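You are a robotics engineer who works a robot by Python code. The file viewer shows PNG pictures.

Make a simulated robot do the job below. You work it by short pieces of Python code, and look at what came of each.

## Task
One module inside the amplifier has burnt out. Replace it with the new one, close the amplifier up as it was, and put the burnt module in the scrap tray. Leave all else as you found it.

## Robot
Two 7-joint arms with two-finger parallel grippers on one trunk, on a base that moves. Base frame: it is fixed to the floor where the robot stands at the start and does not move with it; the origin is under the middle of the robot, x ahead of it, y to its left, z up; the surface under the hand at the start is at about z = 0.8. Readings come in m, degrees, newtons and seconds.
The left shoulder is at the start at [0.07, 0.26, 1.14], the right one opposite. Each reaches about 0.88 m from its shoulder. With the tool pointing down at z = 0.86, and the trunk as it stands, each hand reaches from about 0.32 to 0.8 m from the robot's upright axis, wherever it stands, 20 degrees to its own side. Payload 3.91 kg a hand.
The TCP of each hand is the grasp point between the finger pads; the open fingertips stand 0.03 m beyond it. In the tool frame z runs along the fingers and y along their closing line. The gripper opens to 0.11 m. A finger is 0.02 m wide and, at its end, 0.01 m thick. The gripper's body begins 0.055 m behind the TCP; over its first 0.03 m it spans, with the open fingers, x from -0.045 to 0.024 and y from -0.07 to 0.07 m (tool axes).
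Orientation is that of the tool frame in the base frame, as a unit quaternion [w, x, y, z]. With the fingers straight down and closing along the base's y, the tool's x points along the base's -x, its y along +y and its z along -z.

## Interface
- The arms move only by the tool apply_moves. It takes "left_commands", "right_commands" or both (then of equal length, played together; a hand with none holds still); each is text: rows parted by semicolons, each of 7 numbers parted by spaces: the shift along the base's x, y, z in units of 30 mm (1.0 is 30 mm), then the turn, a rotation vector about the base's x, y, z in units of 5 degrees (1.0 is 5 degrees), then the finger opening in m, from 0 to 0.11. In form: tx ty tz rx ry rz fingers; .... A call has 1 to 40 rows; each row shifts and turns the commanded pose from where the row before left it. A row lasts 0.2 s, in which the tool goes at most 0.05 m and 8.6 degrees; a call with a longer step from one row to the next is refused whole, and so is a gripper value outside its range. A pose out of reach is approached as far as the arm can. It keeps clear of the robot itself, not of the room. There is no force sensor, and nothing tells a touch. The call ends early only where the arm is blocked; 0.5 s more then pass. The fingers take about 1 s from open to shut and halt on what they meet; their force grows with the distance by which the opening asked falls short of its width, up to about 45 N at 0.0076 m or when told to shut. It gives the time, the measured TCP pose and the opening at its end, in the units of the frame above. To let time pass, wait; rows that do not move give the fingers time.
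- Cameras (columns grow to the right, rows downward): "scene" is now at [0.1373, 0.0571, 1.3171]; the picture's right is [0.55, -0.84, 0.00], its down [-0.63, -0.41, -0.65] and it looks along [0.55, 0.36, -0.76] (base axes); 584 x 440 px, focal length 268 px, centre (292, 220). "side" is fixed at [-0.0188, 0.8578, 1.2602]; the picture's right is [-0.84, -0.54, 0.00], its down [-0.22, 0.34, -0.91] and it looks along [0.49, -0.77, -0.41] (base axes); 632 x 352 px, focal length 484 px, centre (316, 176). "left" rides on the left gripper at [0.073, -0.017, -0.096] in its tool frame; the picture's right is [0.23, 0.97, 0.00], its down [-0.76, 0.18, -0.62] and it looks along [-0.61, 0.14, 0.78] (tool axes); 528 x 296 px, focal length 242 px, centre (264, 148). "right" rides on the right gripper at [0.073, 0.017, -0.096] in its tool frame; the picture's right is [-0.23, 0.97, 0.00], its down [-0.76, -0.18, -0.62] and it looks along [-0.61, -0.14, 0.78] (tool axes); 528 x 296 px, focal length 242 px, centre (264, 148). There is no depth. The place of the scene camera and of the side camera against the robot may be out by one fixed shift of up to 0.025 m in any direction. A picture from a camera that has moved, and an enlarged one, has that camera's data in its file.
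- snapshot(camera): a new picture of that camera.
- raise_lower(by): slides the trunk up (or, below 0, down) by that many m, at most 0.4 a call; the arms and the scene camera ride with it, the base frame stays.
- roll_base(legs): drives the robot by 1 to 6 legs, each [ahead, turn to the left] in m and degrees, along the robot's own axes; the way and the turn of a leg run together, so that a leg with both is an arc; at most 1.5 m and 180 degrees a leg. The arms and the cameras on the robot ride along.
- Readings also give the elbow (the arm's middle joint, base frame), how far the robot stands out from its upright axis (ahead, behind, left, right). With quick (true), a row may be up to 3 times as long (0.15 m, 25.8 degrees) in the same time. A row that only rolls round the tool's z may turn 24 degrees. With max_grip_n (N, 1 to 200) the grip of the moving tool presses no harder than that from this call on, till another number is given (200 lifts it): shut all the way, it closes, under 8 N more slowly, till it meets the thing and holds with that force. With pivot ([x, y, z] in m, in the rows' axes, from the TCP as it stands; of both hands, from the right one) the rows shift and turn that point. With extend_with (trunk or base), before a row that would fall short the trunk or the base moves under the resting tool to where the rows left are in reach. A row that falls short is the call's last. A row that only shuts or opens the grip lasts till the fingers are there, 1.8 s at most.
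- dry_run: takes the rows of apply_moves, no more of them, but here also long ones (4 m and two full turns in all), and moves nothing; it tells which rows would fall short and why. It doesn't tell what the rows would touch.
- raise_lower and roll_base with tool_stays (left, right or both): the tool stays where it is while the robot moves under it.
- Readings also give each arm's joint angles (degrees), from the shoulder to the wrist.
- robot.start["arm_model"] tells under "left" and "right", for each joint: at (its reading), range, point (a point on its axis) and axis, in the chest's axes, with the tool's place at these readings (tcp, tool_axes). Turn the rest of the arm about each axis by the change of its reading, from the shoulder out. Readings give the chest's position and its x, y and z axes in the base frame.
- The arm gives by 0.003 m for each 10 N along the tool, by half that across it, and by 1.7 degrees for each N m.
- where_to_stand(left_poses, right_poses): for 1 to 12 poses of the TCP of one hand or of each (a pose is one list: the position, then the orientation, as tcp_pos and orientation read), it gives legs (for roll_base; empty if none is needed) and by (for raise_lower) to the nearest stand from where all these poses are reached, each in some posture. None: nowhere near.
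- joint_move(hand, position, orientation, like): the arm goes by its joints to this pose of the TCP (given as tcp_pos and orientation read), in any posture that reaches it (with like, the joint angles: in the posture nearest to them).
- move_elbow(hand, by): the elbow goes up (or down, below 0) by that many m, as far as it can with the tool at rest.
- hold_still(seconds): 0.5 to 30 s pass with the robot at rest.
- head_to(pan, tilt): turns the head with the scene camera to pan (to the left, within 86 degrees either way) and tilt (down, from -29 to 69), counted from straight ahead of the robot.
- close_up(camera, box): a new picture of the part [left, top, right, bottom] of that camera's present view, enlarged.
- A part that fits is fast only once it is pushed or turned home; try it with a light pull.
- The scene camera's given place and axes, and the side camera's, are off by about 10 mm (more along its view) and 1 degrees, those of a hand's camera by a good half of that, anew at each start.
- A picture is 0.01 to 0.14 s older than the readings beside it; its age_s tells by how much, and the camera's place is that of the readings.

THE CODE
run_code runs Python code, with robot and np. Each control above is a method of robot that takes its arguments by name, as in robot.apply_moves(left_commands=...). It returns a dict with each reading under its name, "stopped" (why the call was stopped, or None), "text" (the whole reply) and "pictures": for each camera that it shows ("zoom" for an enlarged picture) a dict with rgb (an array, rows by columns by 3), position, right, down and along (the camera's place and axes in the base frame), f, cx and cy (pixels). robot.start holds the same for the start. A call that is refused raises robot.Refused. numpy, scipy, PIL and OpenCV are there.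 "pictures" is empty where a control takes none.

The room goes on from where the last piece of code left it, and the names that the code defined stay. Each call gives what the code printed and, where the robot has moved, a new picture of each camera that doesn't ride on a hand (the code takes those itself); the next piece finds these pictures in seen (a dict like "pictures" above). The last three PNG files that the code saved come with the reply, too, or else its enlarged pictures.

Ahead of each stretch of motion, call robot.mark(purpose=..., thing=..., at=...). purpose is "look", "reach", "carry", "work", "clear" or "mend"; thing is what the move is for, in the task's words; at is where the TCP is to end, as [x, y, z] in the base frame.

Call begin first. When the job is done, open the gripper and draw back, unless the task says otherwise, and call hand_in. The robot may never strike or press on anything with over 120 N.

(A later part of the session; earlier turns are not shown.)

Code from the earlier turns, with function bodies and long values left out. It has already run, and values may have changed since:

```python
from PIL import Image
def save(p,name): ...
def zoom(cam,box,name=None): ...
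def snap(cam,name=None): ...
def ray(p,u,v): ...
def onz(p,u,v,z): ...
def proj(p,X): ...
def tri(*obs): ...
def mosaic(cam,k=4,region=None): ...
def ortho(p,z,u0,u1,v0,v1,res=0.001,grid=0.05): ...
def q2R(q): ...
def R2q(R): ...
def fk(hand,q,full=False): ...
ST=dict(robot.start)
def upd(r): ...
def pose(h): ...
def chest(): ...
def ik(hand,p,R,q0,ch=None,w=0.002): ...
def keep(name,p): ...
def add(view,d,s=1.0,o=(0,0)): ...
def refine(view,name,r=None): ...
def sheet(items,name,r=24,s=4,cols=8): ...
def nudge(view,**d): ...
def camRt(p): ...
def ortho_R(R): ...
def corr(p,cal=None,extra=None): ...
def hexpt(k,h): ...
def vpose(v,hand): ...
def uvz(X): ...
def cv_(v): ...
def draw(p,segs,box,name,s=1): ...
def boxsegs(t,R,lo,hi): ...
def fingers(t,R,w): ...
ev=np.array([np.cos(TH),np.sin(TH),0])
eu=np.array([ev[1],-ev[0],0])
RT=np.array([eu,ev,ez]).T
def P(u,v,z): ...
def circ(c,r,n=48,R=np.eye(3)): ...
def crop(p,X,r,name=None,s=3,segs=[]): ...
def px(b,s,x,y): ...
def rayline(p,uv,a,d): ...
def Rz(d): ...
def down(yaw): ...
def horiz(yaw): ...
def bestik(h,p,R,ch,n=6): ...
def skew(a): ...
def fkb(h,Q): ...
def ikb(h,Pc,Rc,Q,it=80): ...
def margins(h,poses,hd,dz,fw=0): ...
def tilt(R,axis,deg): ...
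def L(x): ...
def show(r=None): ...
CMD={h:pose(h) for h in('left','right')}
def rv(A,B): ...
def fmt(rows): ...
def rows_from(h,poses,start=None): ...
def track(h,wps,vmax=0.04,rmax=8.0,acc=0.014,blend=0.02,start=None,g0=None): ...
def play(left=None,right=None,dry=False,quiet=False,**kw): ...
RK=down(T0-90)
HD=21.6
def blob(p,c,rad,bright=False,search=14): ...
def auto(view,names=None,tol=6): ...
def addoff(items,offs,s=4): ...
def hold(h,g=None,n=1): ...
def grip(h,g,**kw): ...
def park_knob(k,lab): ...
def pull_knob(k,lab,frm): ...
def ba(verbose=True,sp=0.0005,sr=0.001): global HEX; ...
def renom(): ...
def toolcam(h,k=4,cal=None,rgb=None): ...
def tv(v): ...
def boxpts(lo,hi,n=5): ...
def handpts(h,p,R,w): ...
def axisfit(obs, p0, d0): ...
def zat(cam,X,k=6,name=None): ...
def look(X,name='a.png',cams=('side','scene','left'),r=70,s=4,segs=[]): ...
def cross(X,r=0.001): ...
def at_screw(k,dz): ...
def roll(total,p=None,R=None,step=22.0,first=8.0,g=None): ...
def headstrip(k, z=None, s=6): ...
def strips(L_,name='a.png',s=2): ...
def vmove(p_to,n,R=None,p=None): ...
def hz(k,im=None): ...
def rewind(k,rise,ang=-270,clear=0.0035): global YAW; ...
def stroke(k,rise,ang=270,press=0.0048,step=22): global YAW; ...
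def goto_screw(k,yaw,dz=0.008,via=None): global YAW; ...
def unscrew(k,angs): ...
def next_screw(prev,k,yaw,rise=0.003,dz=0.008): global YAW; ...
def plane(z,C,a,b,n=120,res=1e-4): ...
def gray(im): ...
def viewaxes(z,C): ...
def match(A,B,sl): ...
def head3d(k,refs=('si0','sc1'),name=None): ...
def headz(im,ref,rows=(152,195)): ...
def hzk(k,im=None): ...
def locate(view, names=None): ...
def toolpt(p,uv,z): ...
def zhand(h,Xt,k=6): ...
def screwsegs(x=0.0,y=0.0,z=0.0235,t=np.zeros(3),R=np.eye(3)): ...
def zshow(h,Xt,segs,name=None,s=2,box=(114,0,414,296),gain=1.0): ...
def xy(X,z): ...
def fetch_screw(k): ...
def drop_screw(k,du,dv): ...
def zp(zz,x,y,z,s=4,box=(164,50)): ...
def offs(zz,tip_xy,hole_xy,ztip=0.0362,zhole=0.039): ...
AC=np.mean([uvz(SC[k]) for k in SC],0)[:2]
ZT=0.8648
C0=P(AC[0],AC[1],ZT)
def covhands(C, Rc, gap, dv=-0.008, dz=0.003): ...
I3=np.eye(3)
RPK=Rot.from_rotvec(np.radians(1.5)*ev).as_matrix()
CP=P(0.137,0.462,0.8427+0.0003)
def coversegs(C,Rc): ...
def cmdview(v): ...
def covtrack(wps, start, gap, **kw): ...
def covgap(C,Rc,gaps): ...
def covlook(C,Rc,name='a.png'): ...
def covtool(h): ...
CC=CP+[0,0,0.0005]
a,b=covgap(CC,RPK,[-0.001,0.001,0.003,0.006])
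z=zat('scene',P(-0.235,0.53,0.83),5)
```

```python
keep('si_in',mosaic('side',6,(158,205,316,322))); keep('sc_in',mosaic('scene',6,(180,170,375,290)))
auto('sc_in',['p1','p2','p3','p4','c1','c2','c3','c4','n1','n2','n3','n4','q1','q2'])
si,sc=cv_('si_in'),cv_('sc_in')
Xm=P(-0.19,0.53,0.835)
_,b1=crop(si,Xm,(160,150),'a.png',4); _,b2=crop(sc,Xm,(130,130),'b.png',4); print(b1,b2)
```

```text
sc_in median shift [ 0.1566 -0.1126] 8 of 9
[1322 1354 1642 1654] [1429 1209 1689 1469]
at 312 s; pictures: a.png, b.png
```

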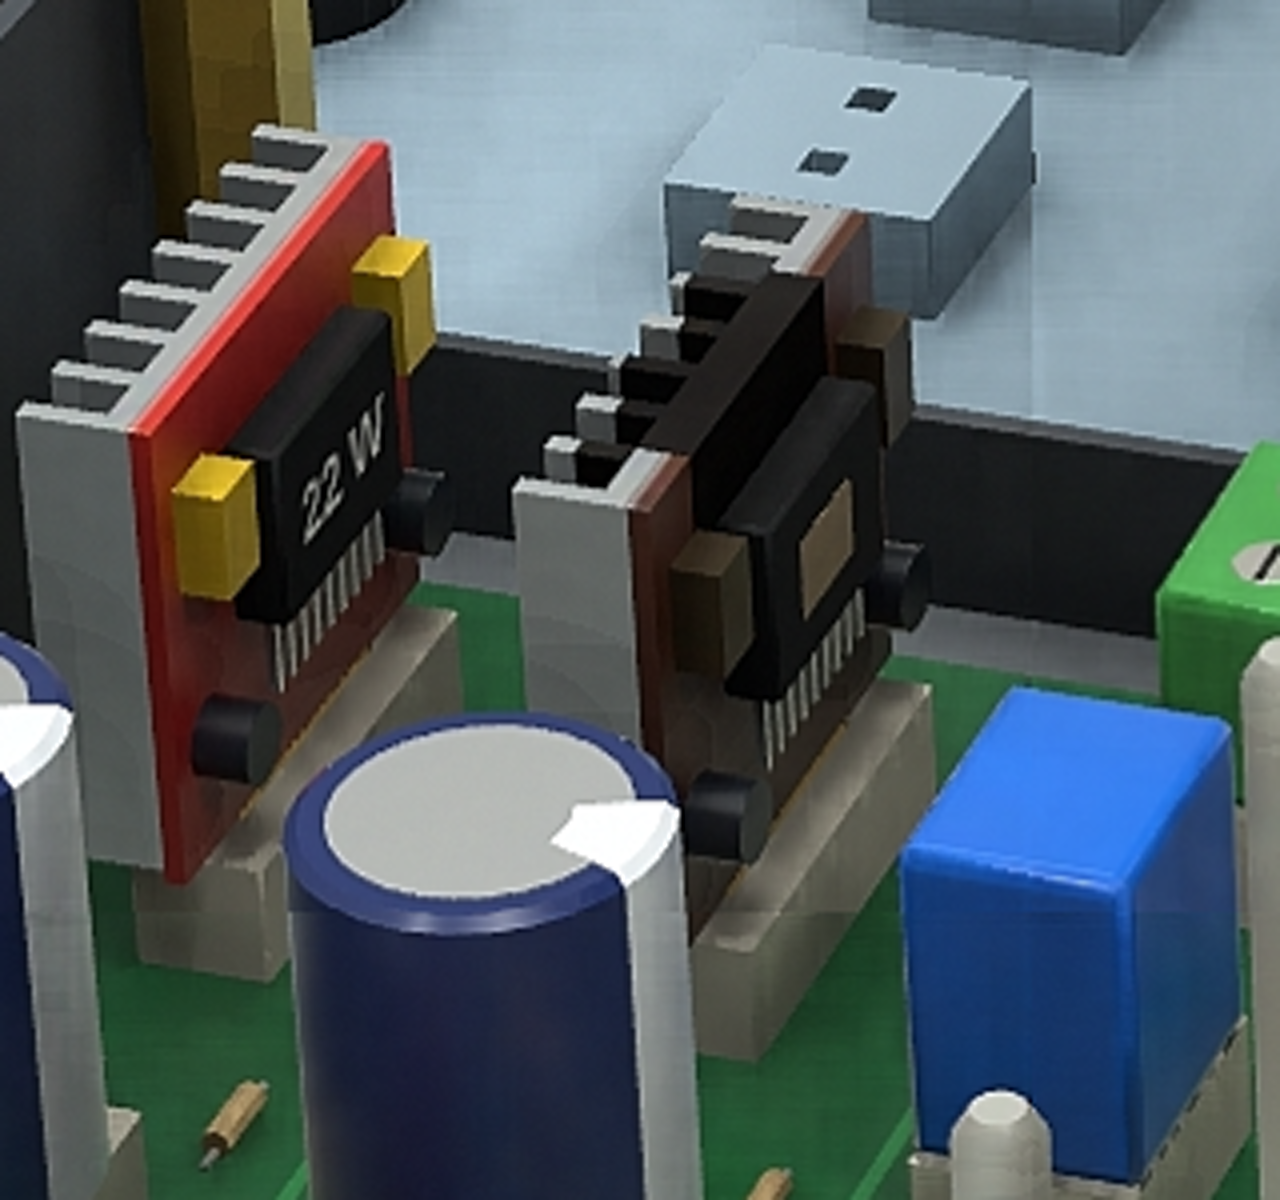

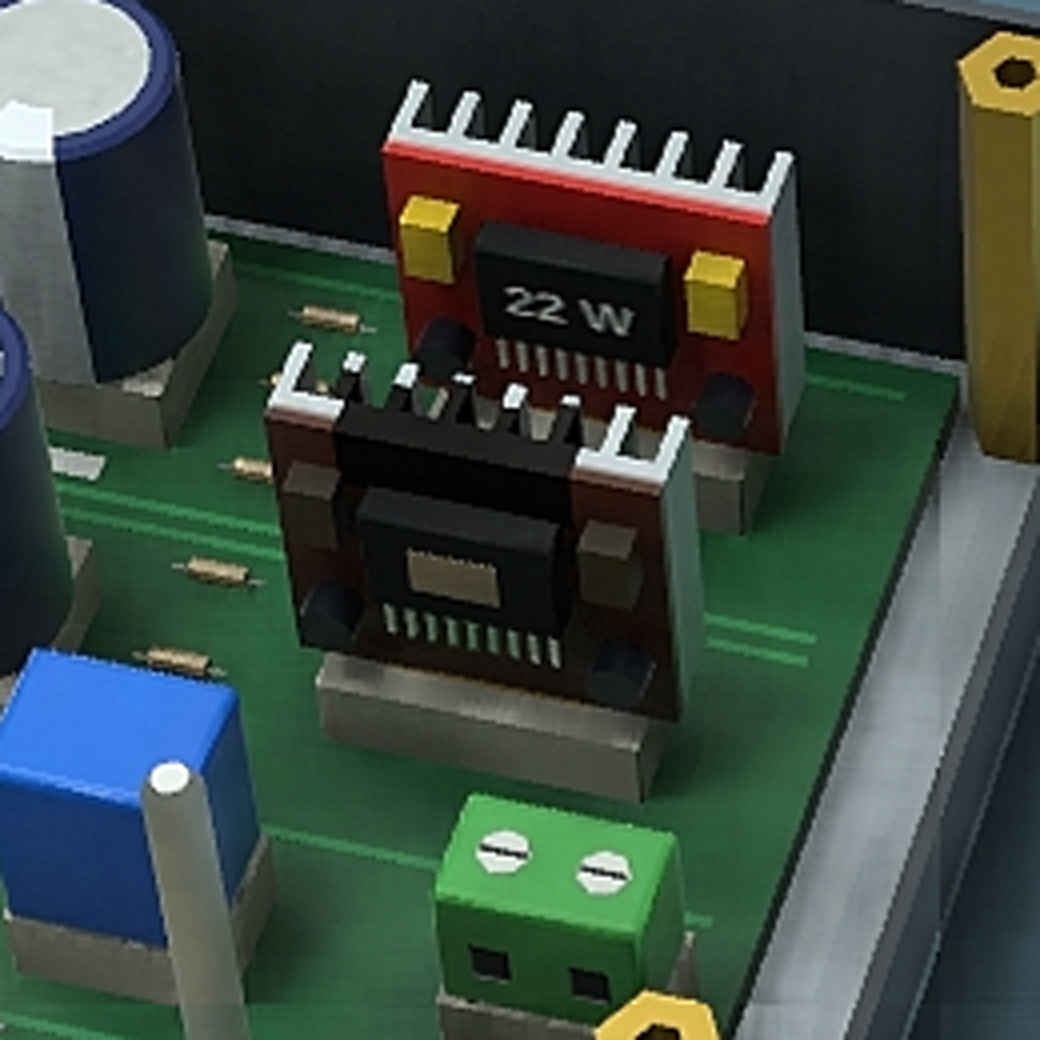

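```python
pp={'bFL':((636,512),(268,416)),'bFR':((865,214),(659,490)),'bBL':((514,484),(294,341)),'bBR':((735,198),(692,420)),
'gFL':((142,437),(385,150)),'gFR':((389,143),(771,222)),'gBL':((17,409),(412,79)),'gBR':((257,125),(795,153)),
'sockFL':((752,950),(317,686)),'sockFR':((932,686),(640,752)),'relayBR':((1017,690),(236,688)),'termBL':((1160,597),(472,795))}
M={}
for k,(a,b) in pp.items():
    X,e=tri((si,*px(b1,4,*a)),(sc,*px(b2,4,*b))); M[k]=X; print(k,uvz(X),e)
# capacitor top (front one)
print('cap',uvz(onz(si,*px(b1,4,482,815),0.853)))
b1n=[1064,692];b2n=[1075,352];b3n=[1397,896]; s0,r0,c0_=cv_('si0'),cv_('R0'),cv_('sc0')
for k,(a,b,c) in {'nFL':((322,292),(627,408),(278,268)),'nFR':((469,105),(173,627),(706,368)),'nBL':((220,268),(675,497),(288,197)),'nBR':((366,94),(228,710),(715,293))}.items():
    X,e=tri((s0,*px(b1n,6,*a)),(r0,*px(b2n,4,*b)),(c0_,*px(b3n,6,*c))); M[k]=X; print(k,uvz(X),e)
def modsegs(O,R=I3):
    # O: middle of the board's top front edge
    return boxsegs(O,R@RT,(-.019,0,-.0325),(.019,.0016,0))+boxsegs(O,R@RT,(-.019,.0016,-.0325),(.019,.0096,0))+boxsegs(O,R@RT,(-.0125,0,-.0395),(.0125,.0016,-.0325))
OB=(M['bFL']+M['bFR'])/2; ON=(M['nFL']+M['nFR'])/2; OG=(M['gFL']+M['gFR'])/2
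print(uvz(OB),uvz(ON),uvz(OG))
S=modsegs(OB)+modsegs(OG)+circ(P(AC[0]+0.006,AC[1]+0.004,0.853),0.0125)
crop(si,Xm,(160,150),'a.png',3,S); crop(sc,Xm+P(-0.015,0,0),(170,130),'b.png',3,S);
```

```text
bFL [-0.2111  0.5205  0.8563] [0.0002, 0.0002]
bFR [-0.1715  0.52    0.8568] [0.0002, 0.0002]
bBL [-0.2113  0.5291  0.8573] [0.0001, 0.0001]
bBR [-0.1711  0.5297  0.8563] [0.0001, 0.0001]
gFL [-0.2112  0.5561  0.8564] [0.0001, 0.0001]
gFR [-0.1709  0.5559  0.8566] [0.0002, 0.0002]
gBL [-0.2113  0.5652  0.8573] [0.0, 0.0]
gBR [-0.1712  0.5656  0.8566] [0.0001, 0.0001]
sockFL [-0.208   0.5154  0.8206] [0.0001, 0.0001]
sockFR [-0.1742  0.5155  0.8205] [0.0001, 0.0001]
relayBR [-0.2071  0.4959  0.8445] [0.0002, 0.0002]
termBL [-0.1835  0.4945  0.8373] [0.0, 0.0]
cap [-0.2423  0.5186  0.853 ]
nFL [0.0372 0.5511 0.8503] [0.0004, 0.0002, 0.0002]
nFR [0.0772 0.5508 0.8508] [0.0003, 0.0002, 0.0002]
nBL [0.037  0.5599 0.8512] [0.0001, 0.0002, 0.0003]
nBR [0.0772 0.5605 0.8506] [0.0002, 0.0003, 0.0002]
[-0.1913  0.5202  0.8565] [0.0572 0.5509 0.8506] [-0.191   0.556   0.8565]
at 312 s; pictures: a.png, b.png
```

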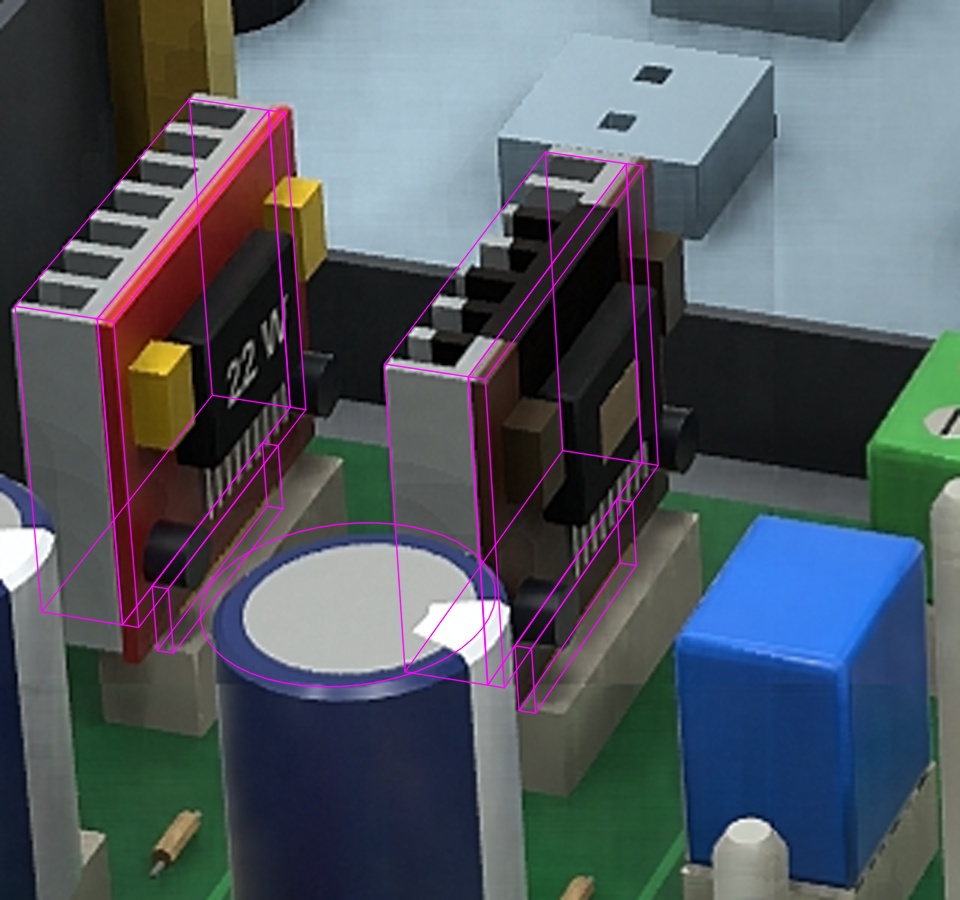

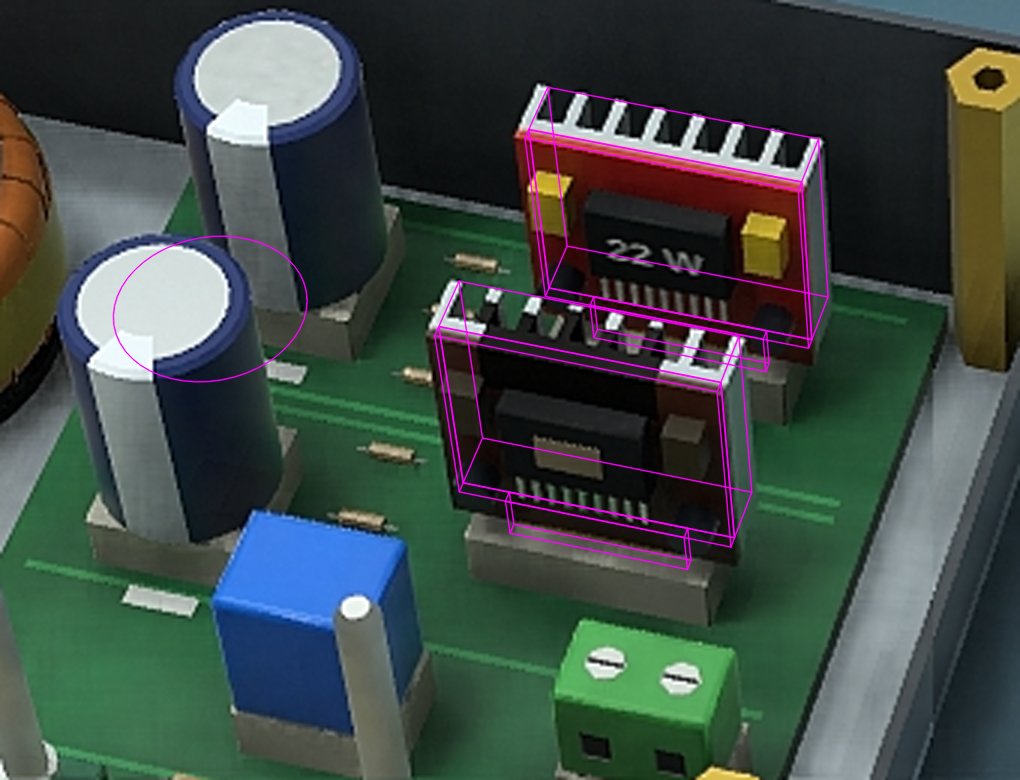

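```python
for tl_ in(0,8,12,16):
    Rm=tilt(RK,ev,-tl_)
    print(tl_,uvz(Rm[:,2]),margins('left',[(OB+P(0,0.003,-0.018)-0.03*Rm[:,2],Rm),(ON+P(0,0.003,-0.018)-0.03*Rm[:,2],Rm),(ON+P(0,0.003,0.05)-0.03*Rm[:,2],Rm)],HD,0)[0])
s0=cv_('si0'); c1=cv_('sc1')
_,b1=crop(s0,P(.085,.71,0.81),(140,90),'a.png',4); _,b2=crop(cv_('sc5'),P(.085,.71,0.81),(130,90),None,4)
z=zat('scene',P(.085,.71,0.81),6); save(z,'b.png'); print(b1)
for nm,(x,y) in dict(FL=(838,548),FR=(1020,480),BL=(1071,593),BR=(897,655)).items(): pass
r0=cv_('R0')
for a,b in [((733,733),(1071,593)),((878,759),(1020,481)),((960,669),(838,550)),((824,657),(897,655))]:
    print(uvz(tri((s0,*a),(r0,b[0]*4/3,b[1]*4/3))[0]))
for a1,a2 in((12,20),(16,25),(20,25),(12,30),(25,20),(25,10),(30,0)):
    Rm=tilt(tilt(RK,ev,-a1),eu,a2); print(a1,a2,uvz(Rm[:,2]),margins('left',[(P(.07,.725,0.804)-0.054*Rm[:,2],Rm),(P(.07,.725,0.86)-0.054*Rm[:,2],Rm)],HD,0)[0])
```

```text
0 [ 0.  0. -1.] [23.1317  1.0837  1.3728]
8 [ 0.1392  0.     -0.9903] [25.4081  9.4269  9.6892]
12 [ 0.2079 -0.     -0.9781] [26.3933 13.2194 13.4859]
16 [ 0.2756 -0.     -0.9613] [27.3417 16.8208 17.0925]
[ 740  649 1020  829]
[0.0334 0.7708 0.8282]
[0.0307 0.6807 0.8221]
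[0.1385 0.6763 0.8287]
[0.1504 0.7754 0.8262]
12 20 [ 0.2079  0.3345 -0.9192] [1.9233 1.5953]
16 25 [ 0.2756  0.4062 -0.8712] [8.7457 9.4973]
20 25 [ 0.342   0.3971 -0.8517] [12.3077 13.199 ]
12 30 [ 0.2079  0.4891 -0.8471] [10.4092 10.4593]
25 20 [ 0.4226  0.31   -0.8517] [11.1324 12.5697]
25 10 [ 0.4226  0.1574 -0.8925] [-0.2911  3.0058]
30 0 [ 0.5    0.    -0.866] [-99. -99.]
at 312 s; pictures: a.png, b.png
```

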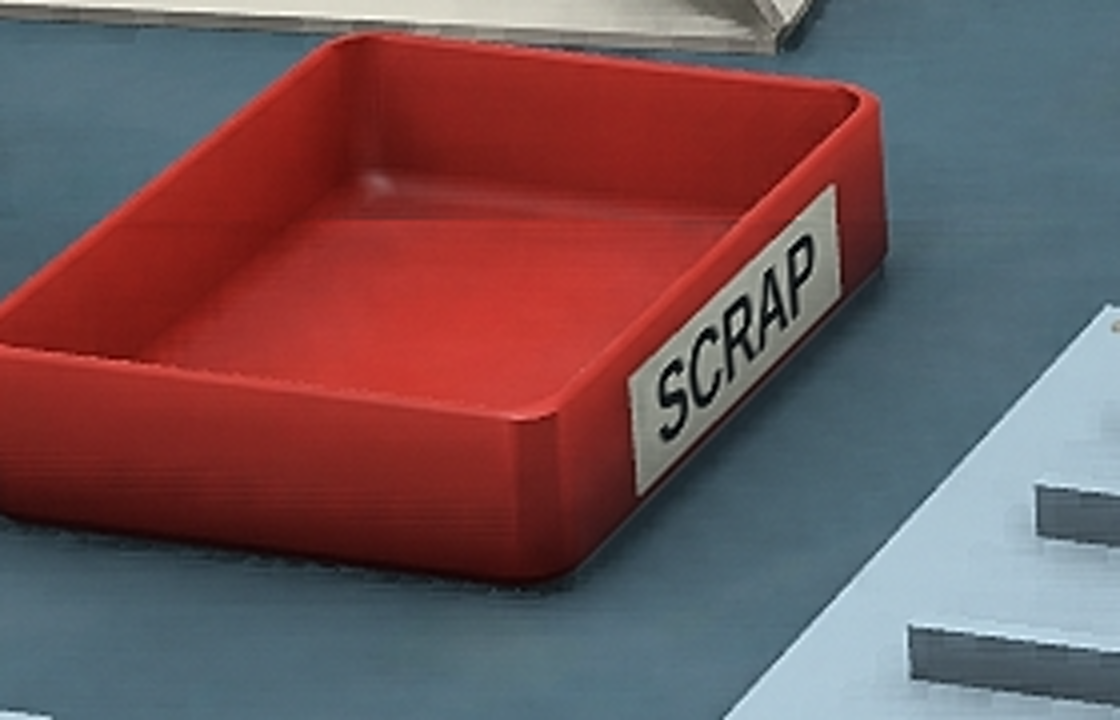

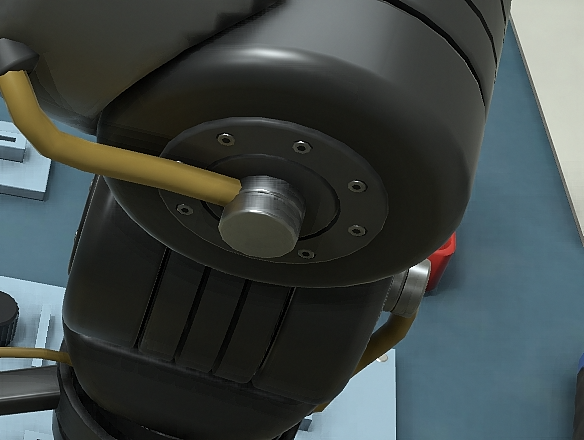

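```python
RM=tilt(RK,ev,-12)
def modtcp(O,R=RM,Rm=I3): return O+Rm@P(0,0.0026,-0.018)-0.03*R[:,2]
def modsegs(O,R=I3):
    return boxsegs(O,R@RT,(-.02,0,-.036),(.02,.0016,0))+boxsegs(O,R@RT,(-.02,.0016,-.036),(.02,.0096,0))+boxsegs(O,R@RT,(-.0125,0,-.042),(.0125,.0016,-.036))
PB=modtcp(OB)
robot.mark(purpose='reach',thing='burnt module',at=L(PB))
play(left=track('left',[dict(p=xy(CMD['left'][0],0.93)),dict(p=xy(PB,0.93),R=RM,g=0.024),dict(p=PB+[0,0,0.028],v=0.015)],blend=0.015))
keep('Lm0',mosaic('left',4,(132,0,396,222)))
draw(cmdview('Lm0'),modsegs(OB)+modsegs(OG),(650,200,1450,850),'a.png',1.5)
z=zat('side',OB,6); draw(z,fingers(*CMD['left'],0.024),(0,0,632,352),'b.png',2);
```

```text
left 12 rows; uvz [-0.1981  0.5237  0.8964] err mm [-0.5  0.9  0.5] deg [-0.19 -0.13 -0.24] w 0.0571 q [106.6, 26.1, -115.0, 99.9, -58.7, 16.1, 70.7] t 315.1
at 317 s; pictures: scene, side, a.png, b.png
```

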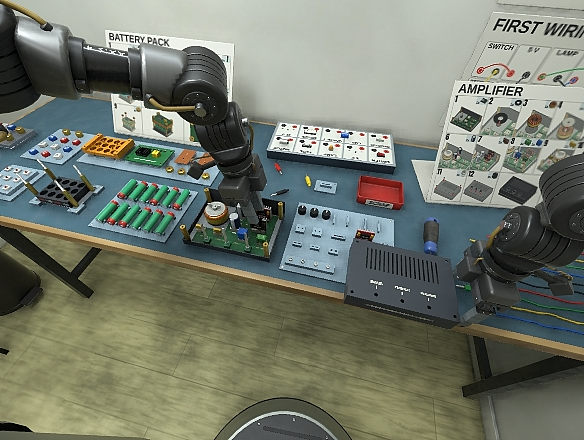

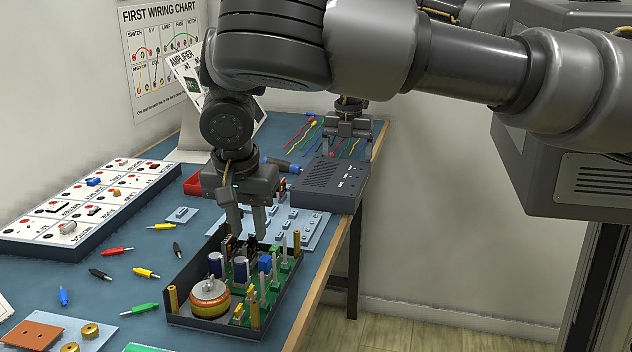

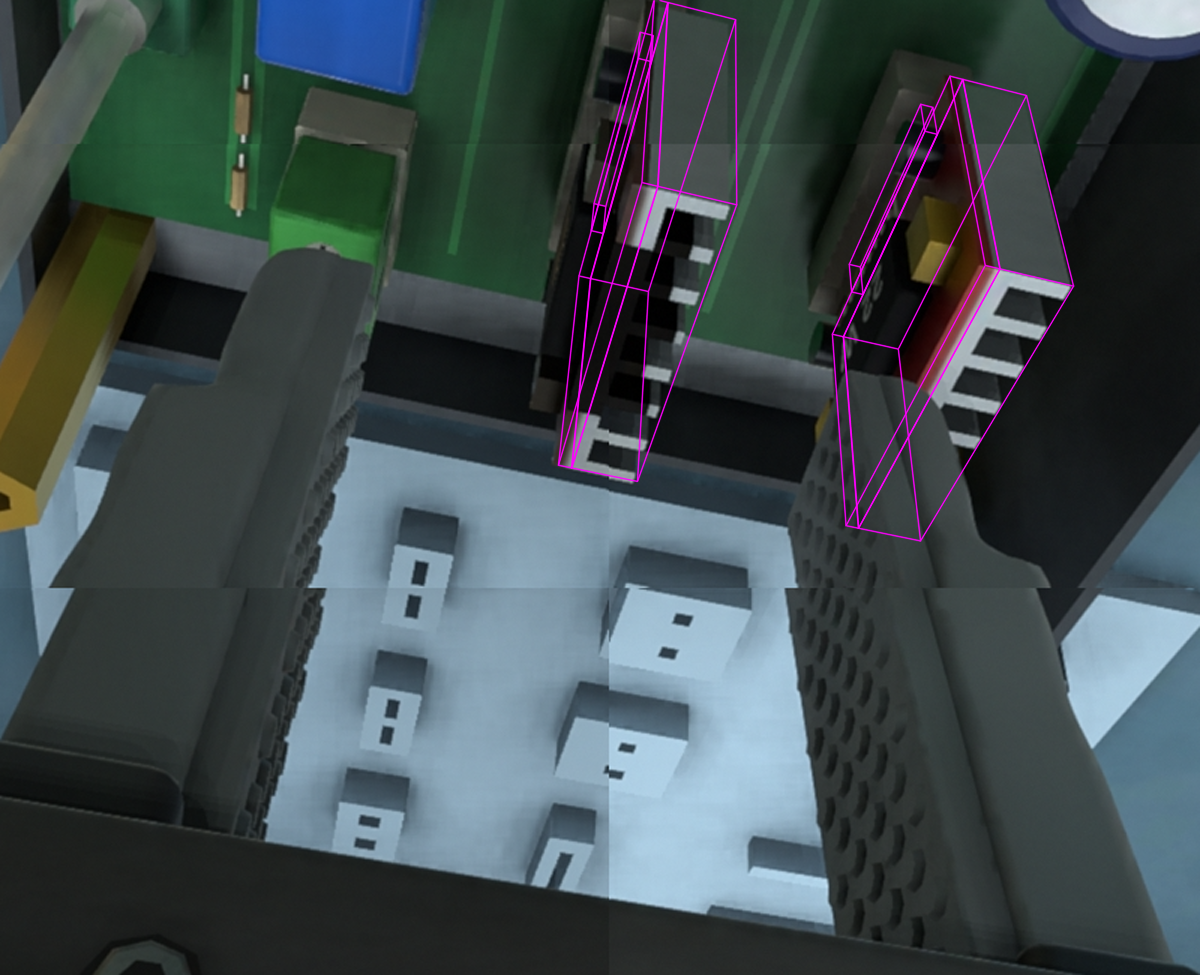

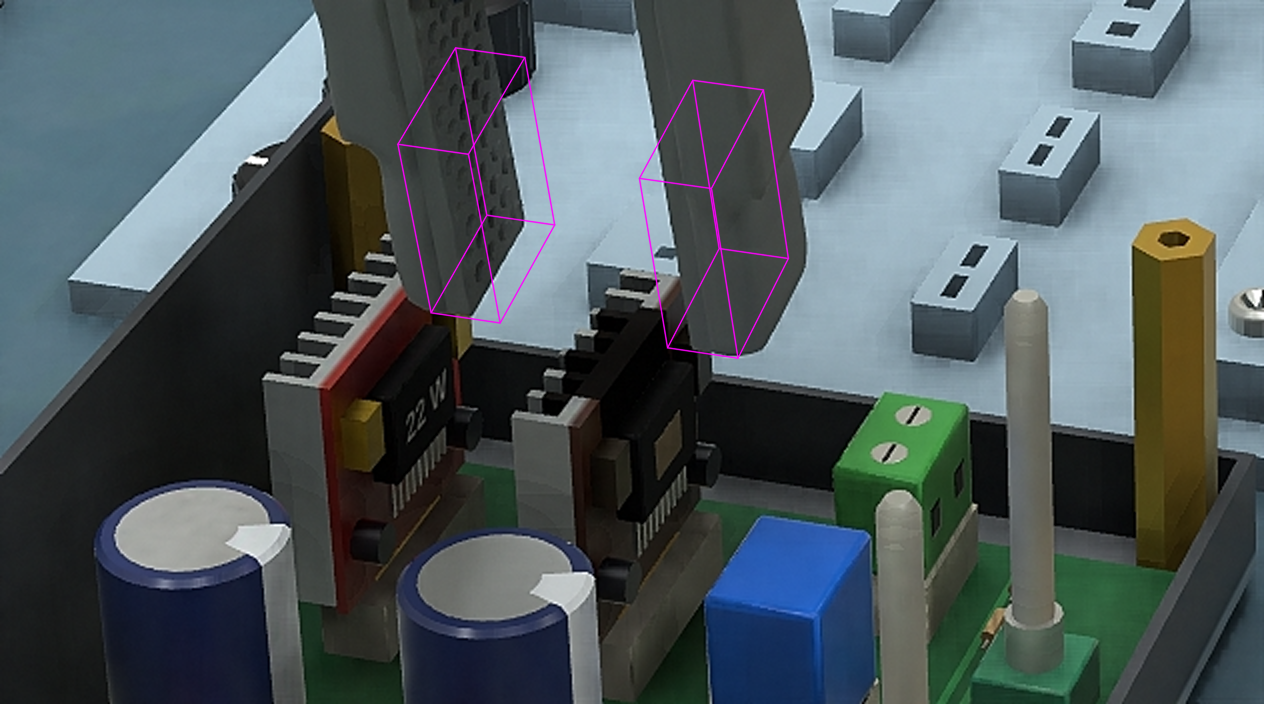

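```python
grip('left',0.024,max_grip_n=200)
assert abs(ST['left_grip_width']-0.024)<0.002
PB1=PB+P(0,-0.0005,0)
play(left=track('left',[dict(p=PB1,v=0.008)]))
keep('Lm1',mosaic('left',4,(132,74,396,222)))
grip('left',0.0,max_grip_n=30)
keep('Lm2',mosaic('left',4,(132,74,396,222)))
Image.fromarray(np.hstack([draw(cmdview(v),modsegs(OB),(850,300,1300,850),None,1.6) for v in('Lm1','Lm2')])).save('a.png')
z=zat('side',OB,6); draw(z,[],(0,0,632,352),'b.png',2);
```

```text
left 1 rows; uvz [-0.1982  0.5233  0.8961] err mm [-0.7  0.5  0.2] deg [-0.21 -0.12 -0.08] w 0.0242 q [106.5, 26.1, -114.9, 99.9, -58.8, 16.1, 70.7] t 317.6
left 4 rows; uvz [-0.1981  0.5238  0.8665] err mm [-0.6  1.5 -1.4] deg [-0.26 -0.02 -0.18] w 0.0242 q [103.3, 25.8, -115.6, 98.8, -57.4, 13.5, 69.6] t 318.8
left 1 rows; uvz [-0.1981  0.5235  0.8663] err mm [-0.6  1.2 -1.6] deg [-0.26 -0.03 -0.24] w 0.0128 q [103.3, 25.7, -115.6, 98.8, -57.5, 13.5, 69.6] t 320.2
at 320 s; pictures: scene, side, a.png, b.png
```

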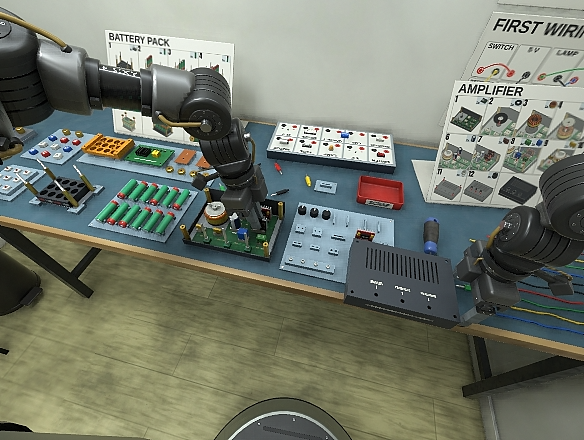

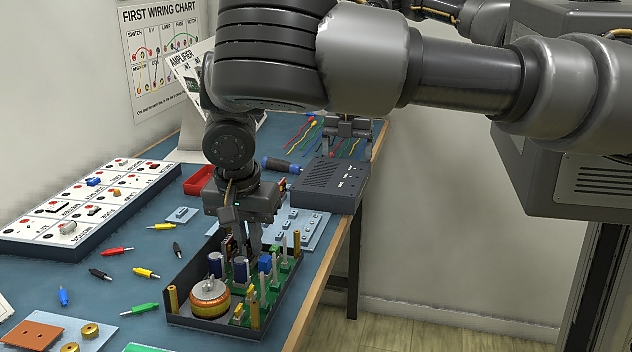

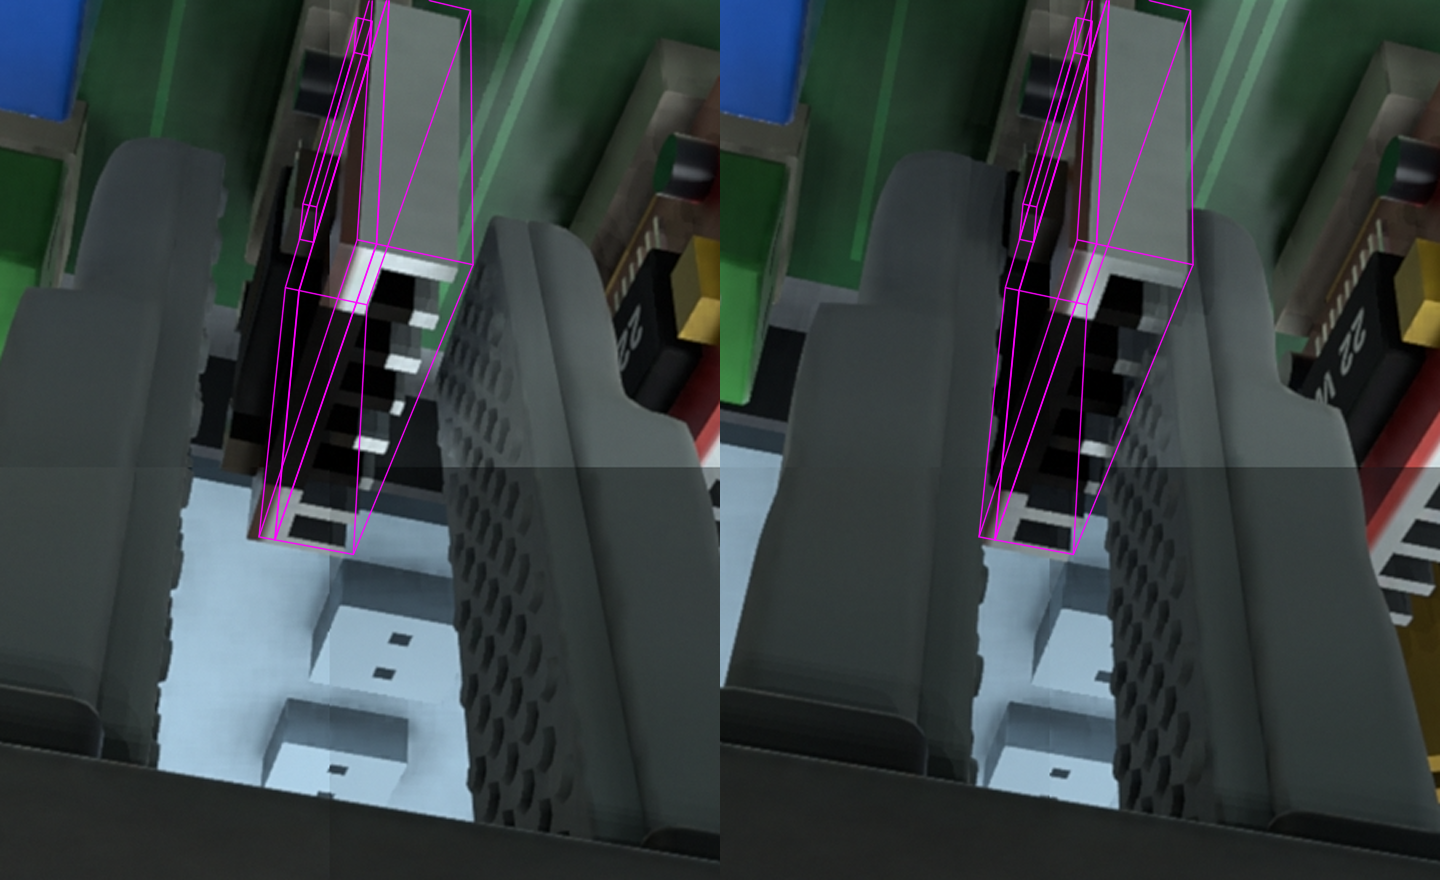

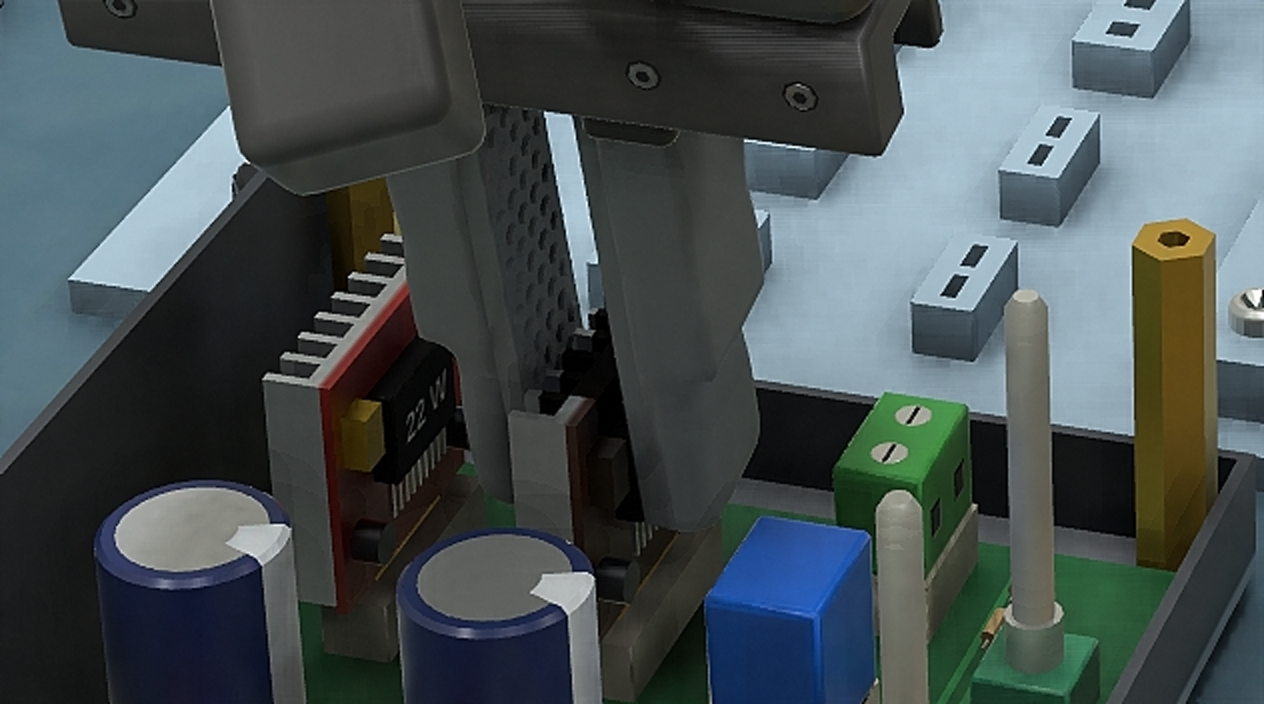

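```python
PB2=PB1+P(0,-0.0007,0)
robot.mark(purpose='work',thing='burnt module: pull it out of its socket',at=L(PB2+[0,0,0.03]))
play(left=track('left',[dict(p=PB2+[0,0,0.002],v=0.002),dict(p=PB2+[0,0,0.012],v=0.003),dict(p=PB2+[0,0,0.03],v=0.008)],blend=0),max_grip_n=40)
keep('Lm3',mosaic('left',4,(132,0,396,222)))
keep('si_m3',mosaic('side',6,(200,205,305,322))); keep('sc_m3',mosaic('scene',6,(210,170,307,290)))
draw(cmdview('Lm3'),[],(750,100,1400,850),'a.png',1.5)
crop(cv_('si_m3'),Xm+[0,0,0.005],(160,150),'b.png',4); crop(cv_('sc_m3'),Xm,(130,130),'c.png',4);
```

```text
left 7 rows; uvz [-0.2007  0.5234  0.8935] err mm [-3.2  1.7 -4.4] deg [-0.12  0.36 -0.16] w 0.0128 q [106.1, 26.2, -114.2, 99.9, -59.9, 15.6, 70.7] t 322.0
at 322 s; pictures: scene, side, a.png, b.png, c.png
```

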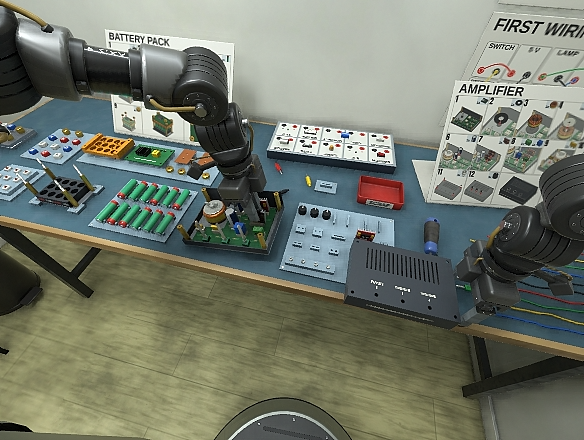

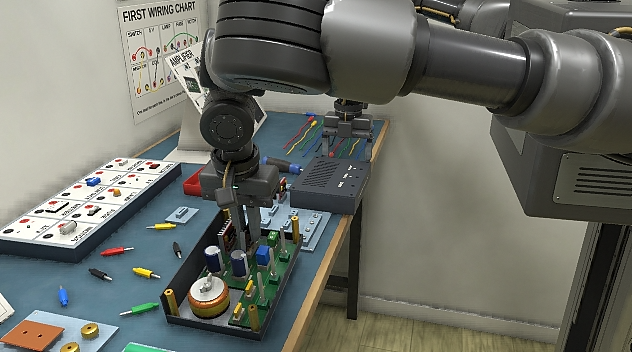

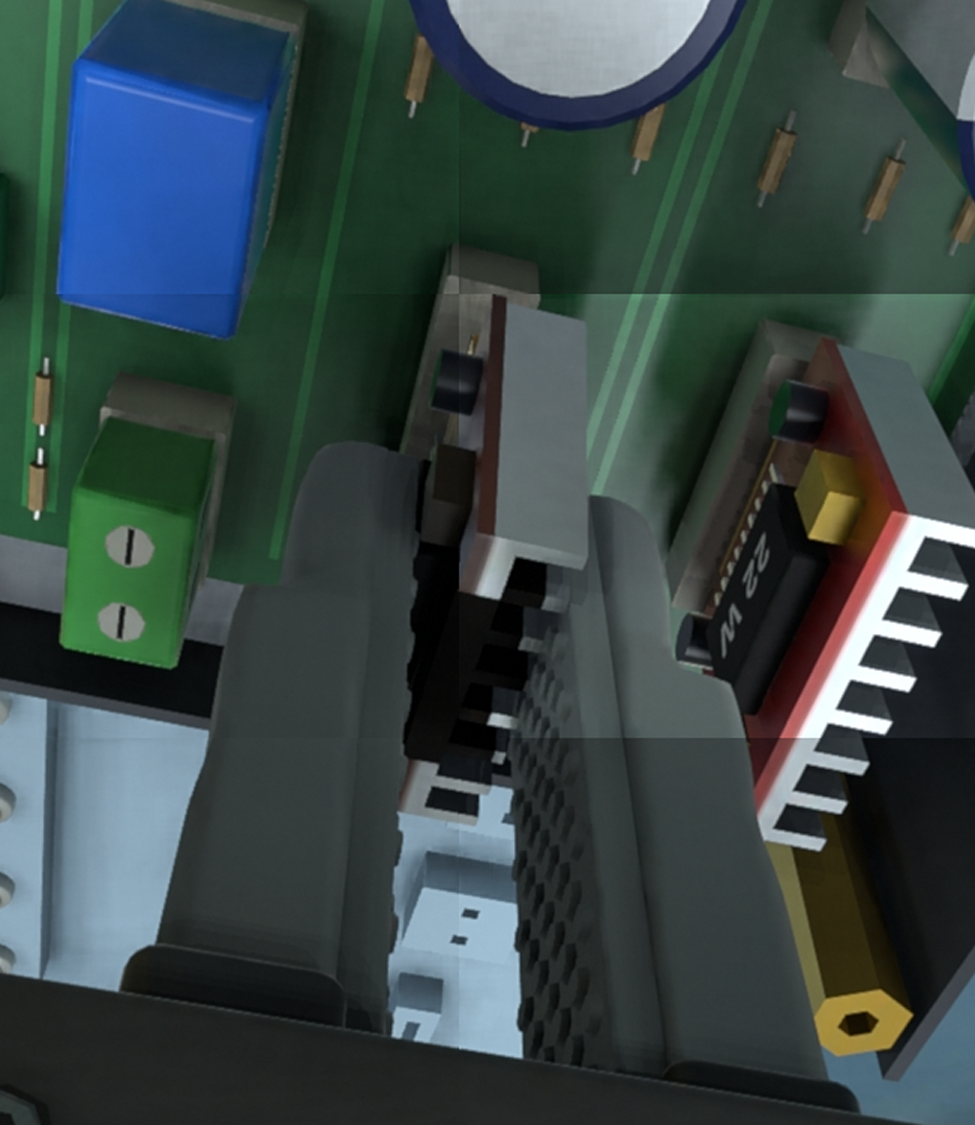

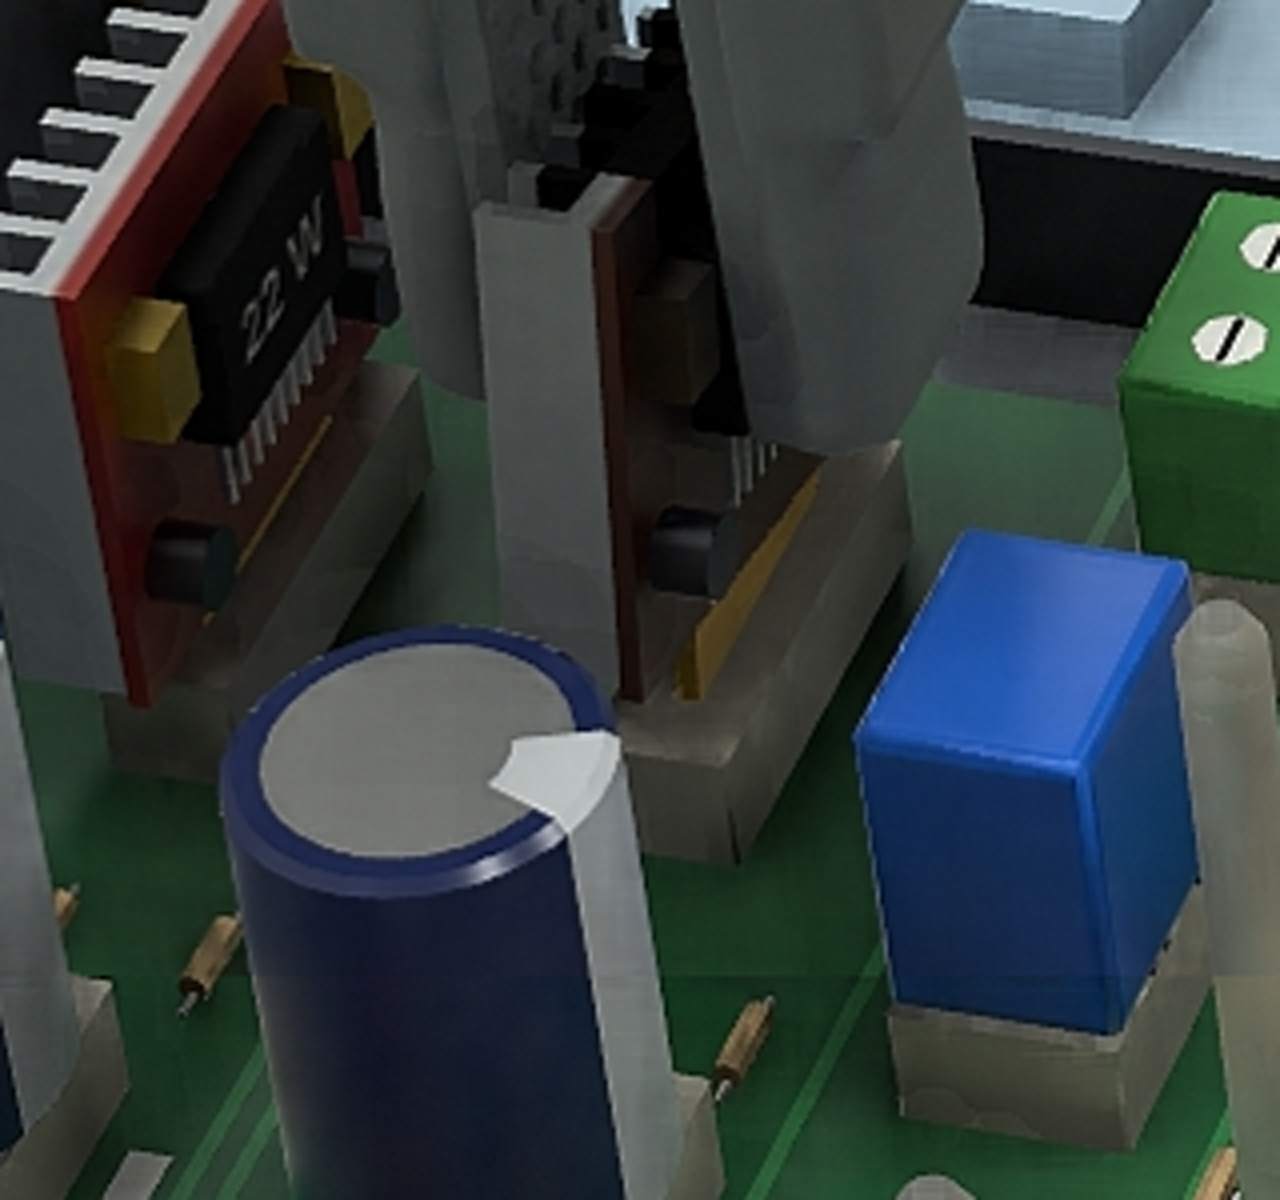

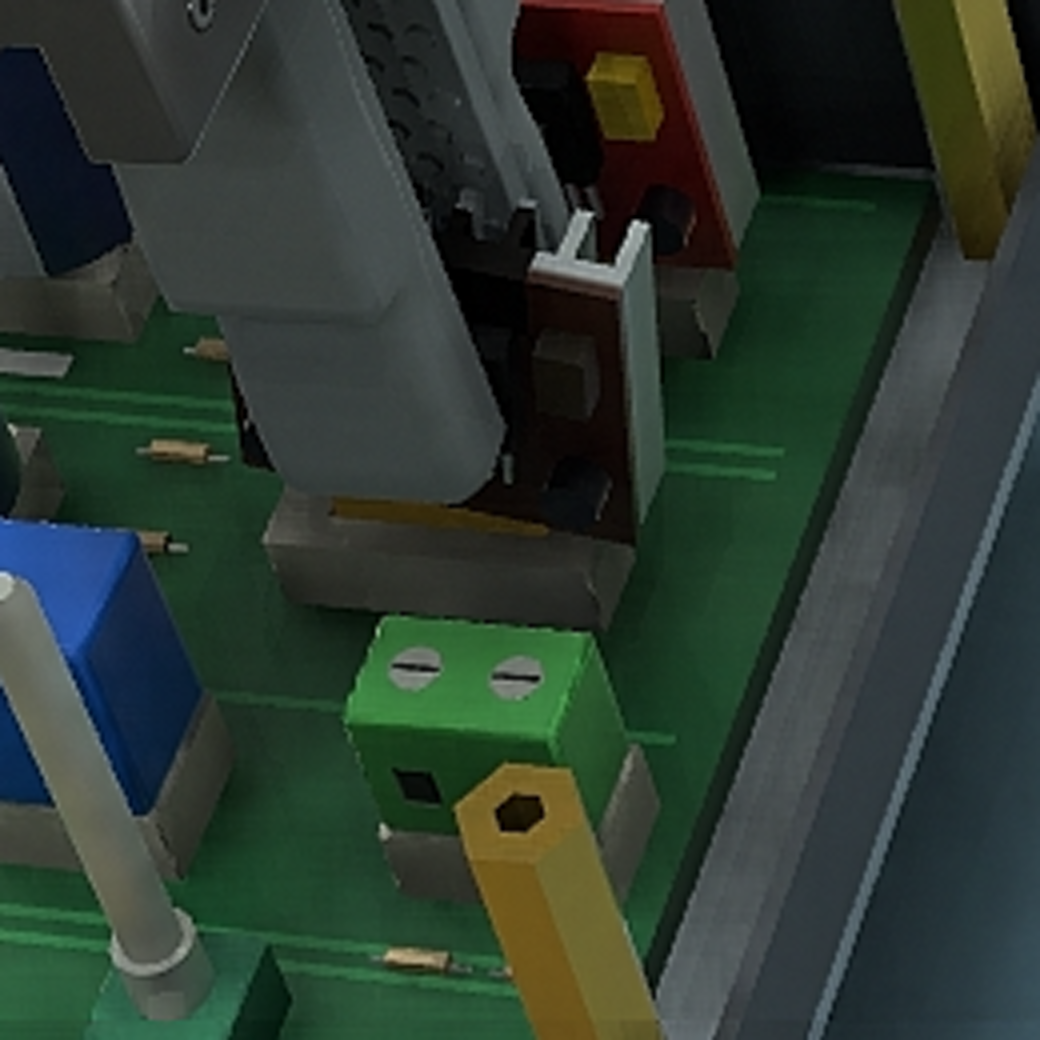

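```python
robot.mark(purpose='mend',thing='amplifier chassis: lower it back onto the bench',at=L(PB2))
play(left=track('left',[dict(p=PB2+[0,0,0.008],v=0.004),dict(p=PB2+[0,0,0.001],v=0.002)],blend=0))
keep('Lm4',mosaic('left',4,(132,0,396,222)))
keep('si_m4',mosaic('side',6,(158,205,316,352))); keep('sc_m4',mosaic('scene',6,(180,170,375,290)))
def chassis_segs(C,Rc):
    S=boxsegs(C,Rc@RT,(-.105,-.07,-.0635),(.105,.07,-.0405))
    for a in(-1,1):
        for b in(-1,1): S+=circ(C+Rc@P(a*.0958,b*.0609,-0.0023),0.0023,24,Rc)
    for a in(-1,0,1): S+=circ(C+Rc@P(a*.05,-.055,0.0135),0.0018,24,Rc)
    return S
auto('sc_m4',['p1','p2','p3','p4','c1','c2','c3','c4','n1','n2','n3','n4','q1','q2'])
crop(cv_('si_m4'),C0-[0,0,0.03],(480,400),'a.png',1.4,chassis_segs(C0,I3)); crop(cv_('si_in'),C0-[0,0,0.03],(480,400),'b.png',1.4,chassis_segs(C0,I3))
crop(cv_('sc_m4'),C0-[0,0,0.03],(340,260),'c.png',2,chassis_segs(C0,I3));
```

```text
left 9 rows; uvz [-0.1977  0.5232  0.8731] err mm [-0.2  1.5  4.2] deg [-0.02  0.01 -0.06] w 0.0128 q [103.5, 25.9, -115.4, 99.1, -57.7, 13.4, 69.8] t 324.0
sc_m4 median shift [ 0.0913 -0.0565] 12 of 12
at 324 s; pictures: scene, side, a.png, b.png, c.png
```

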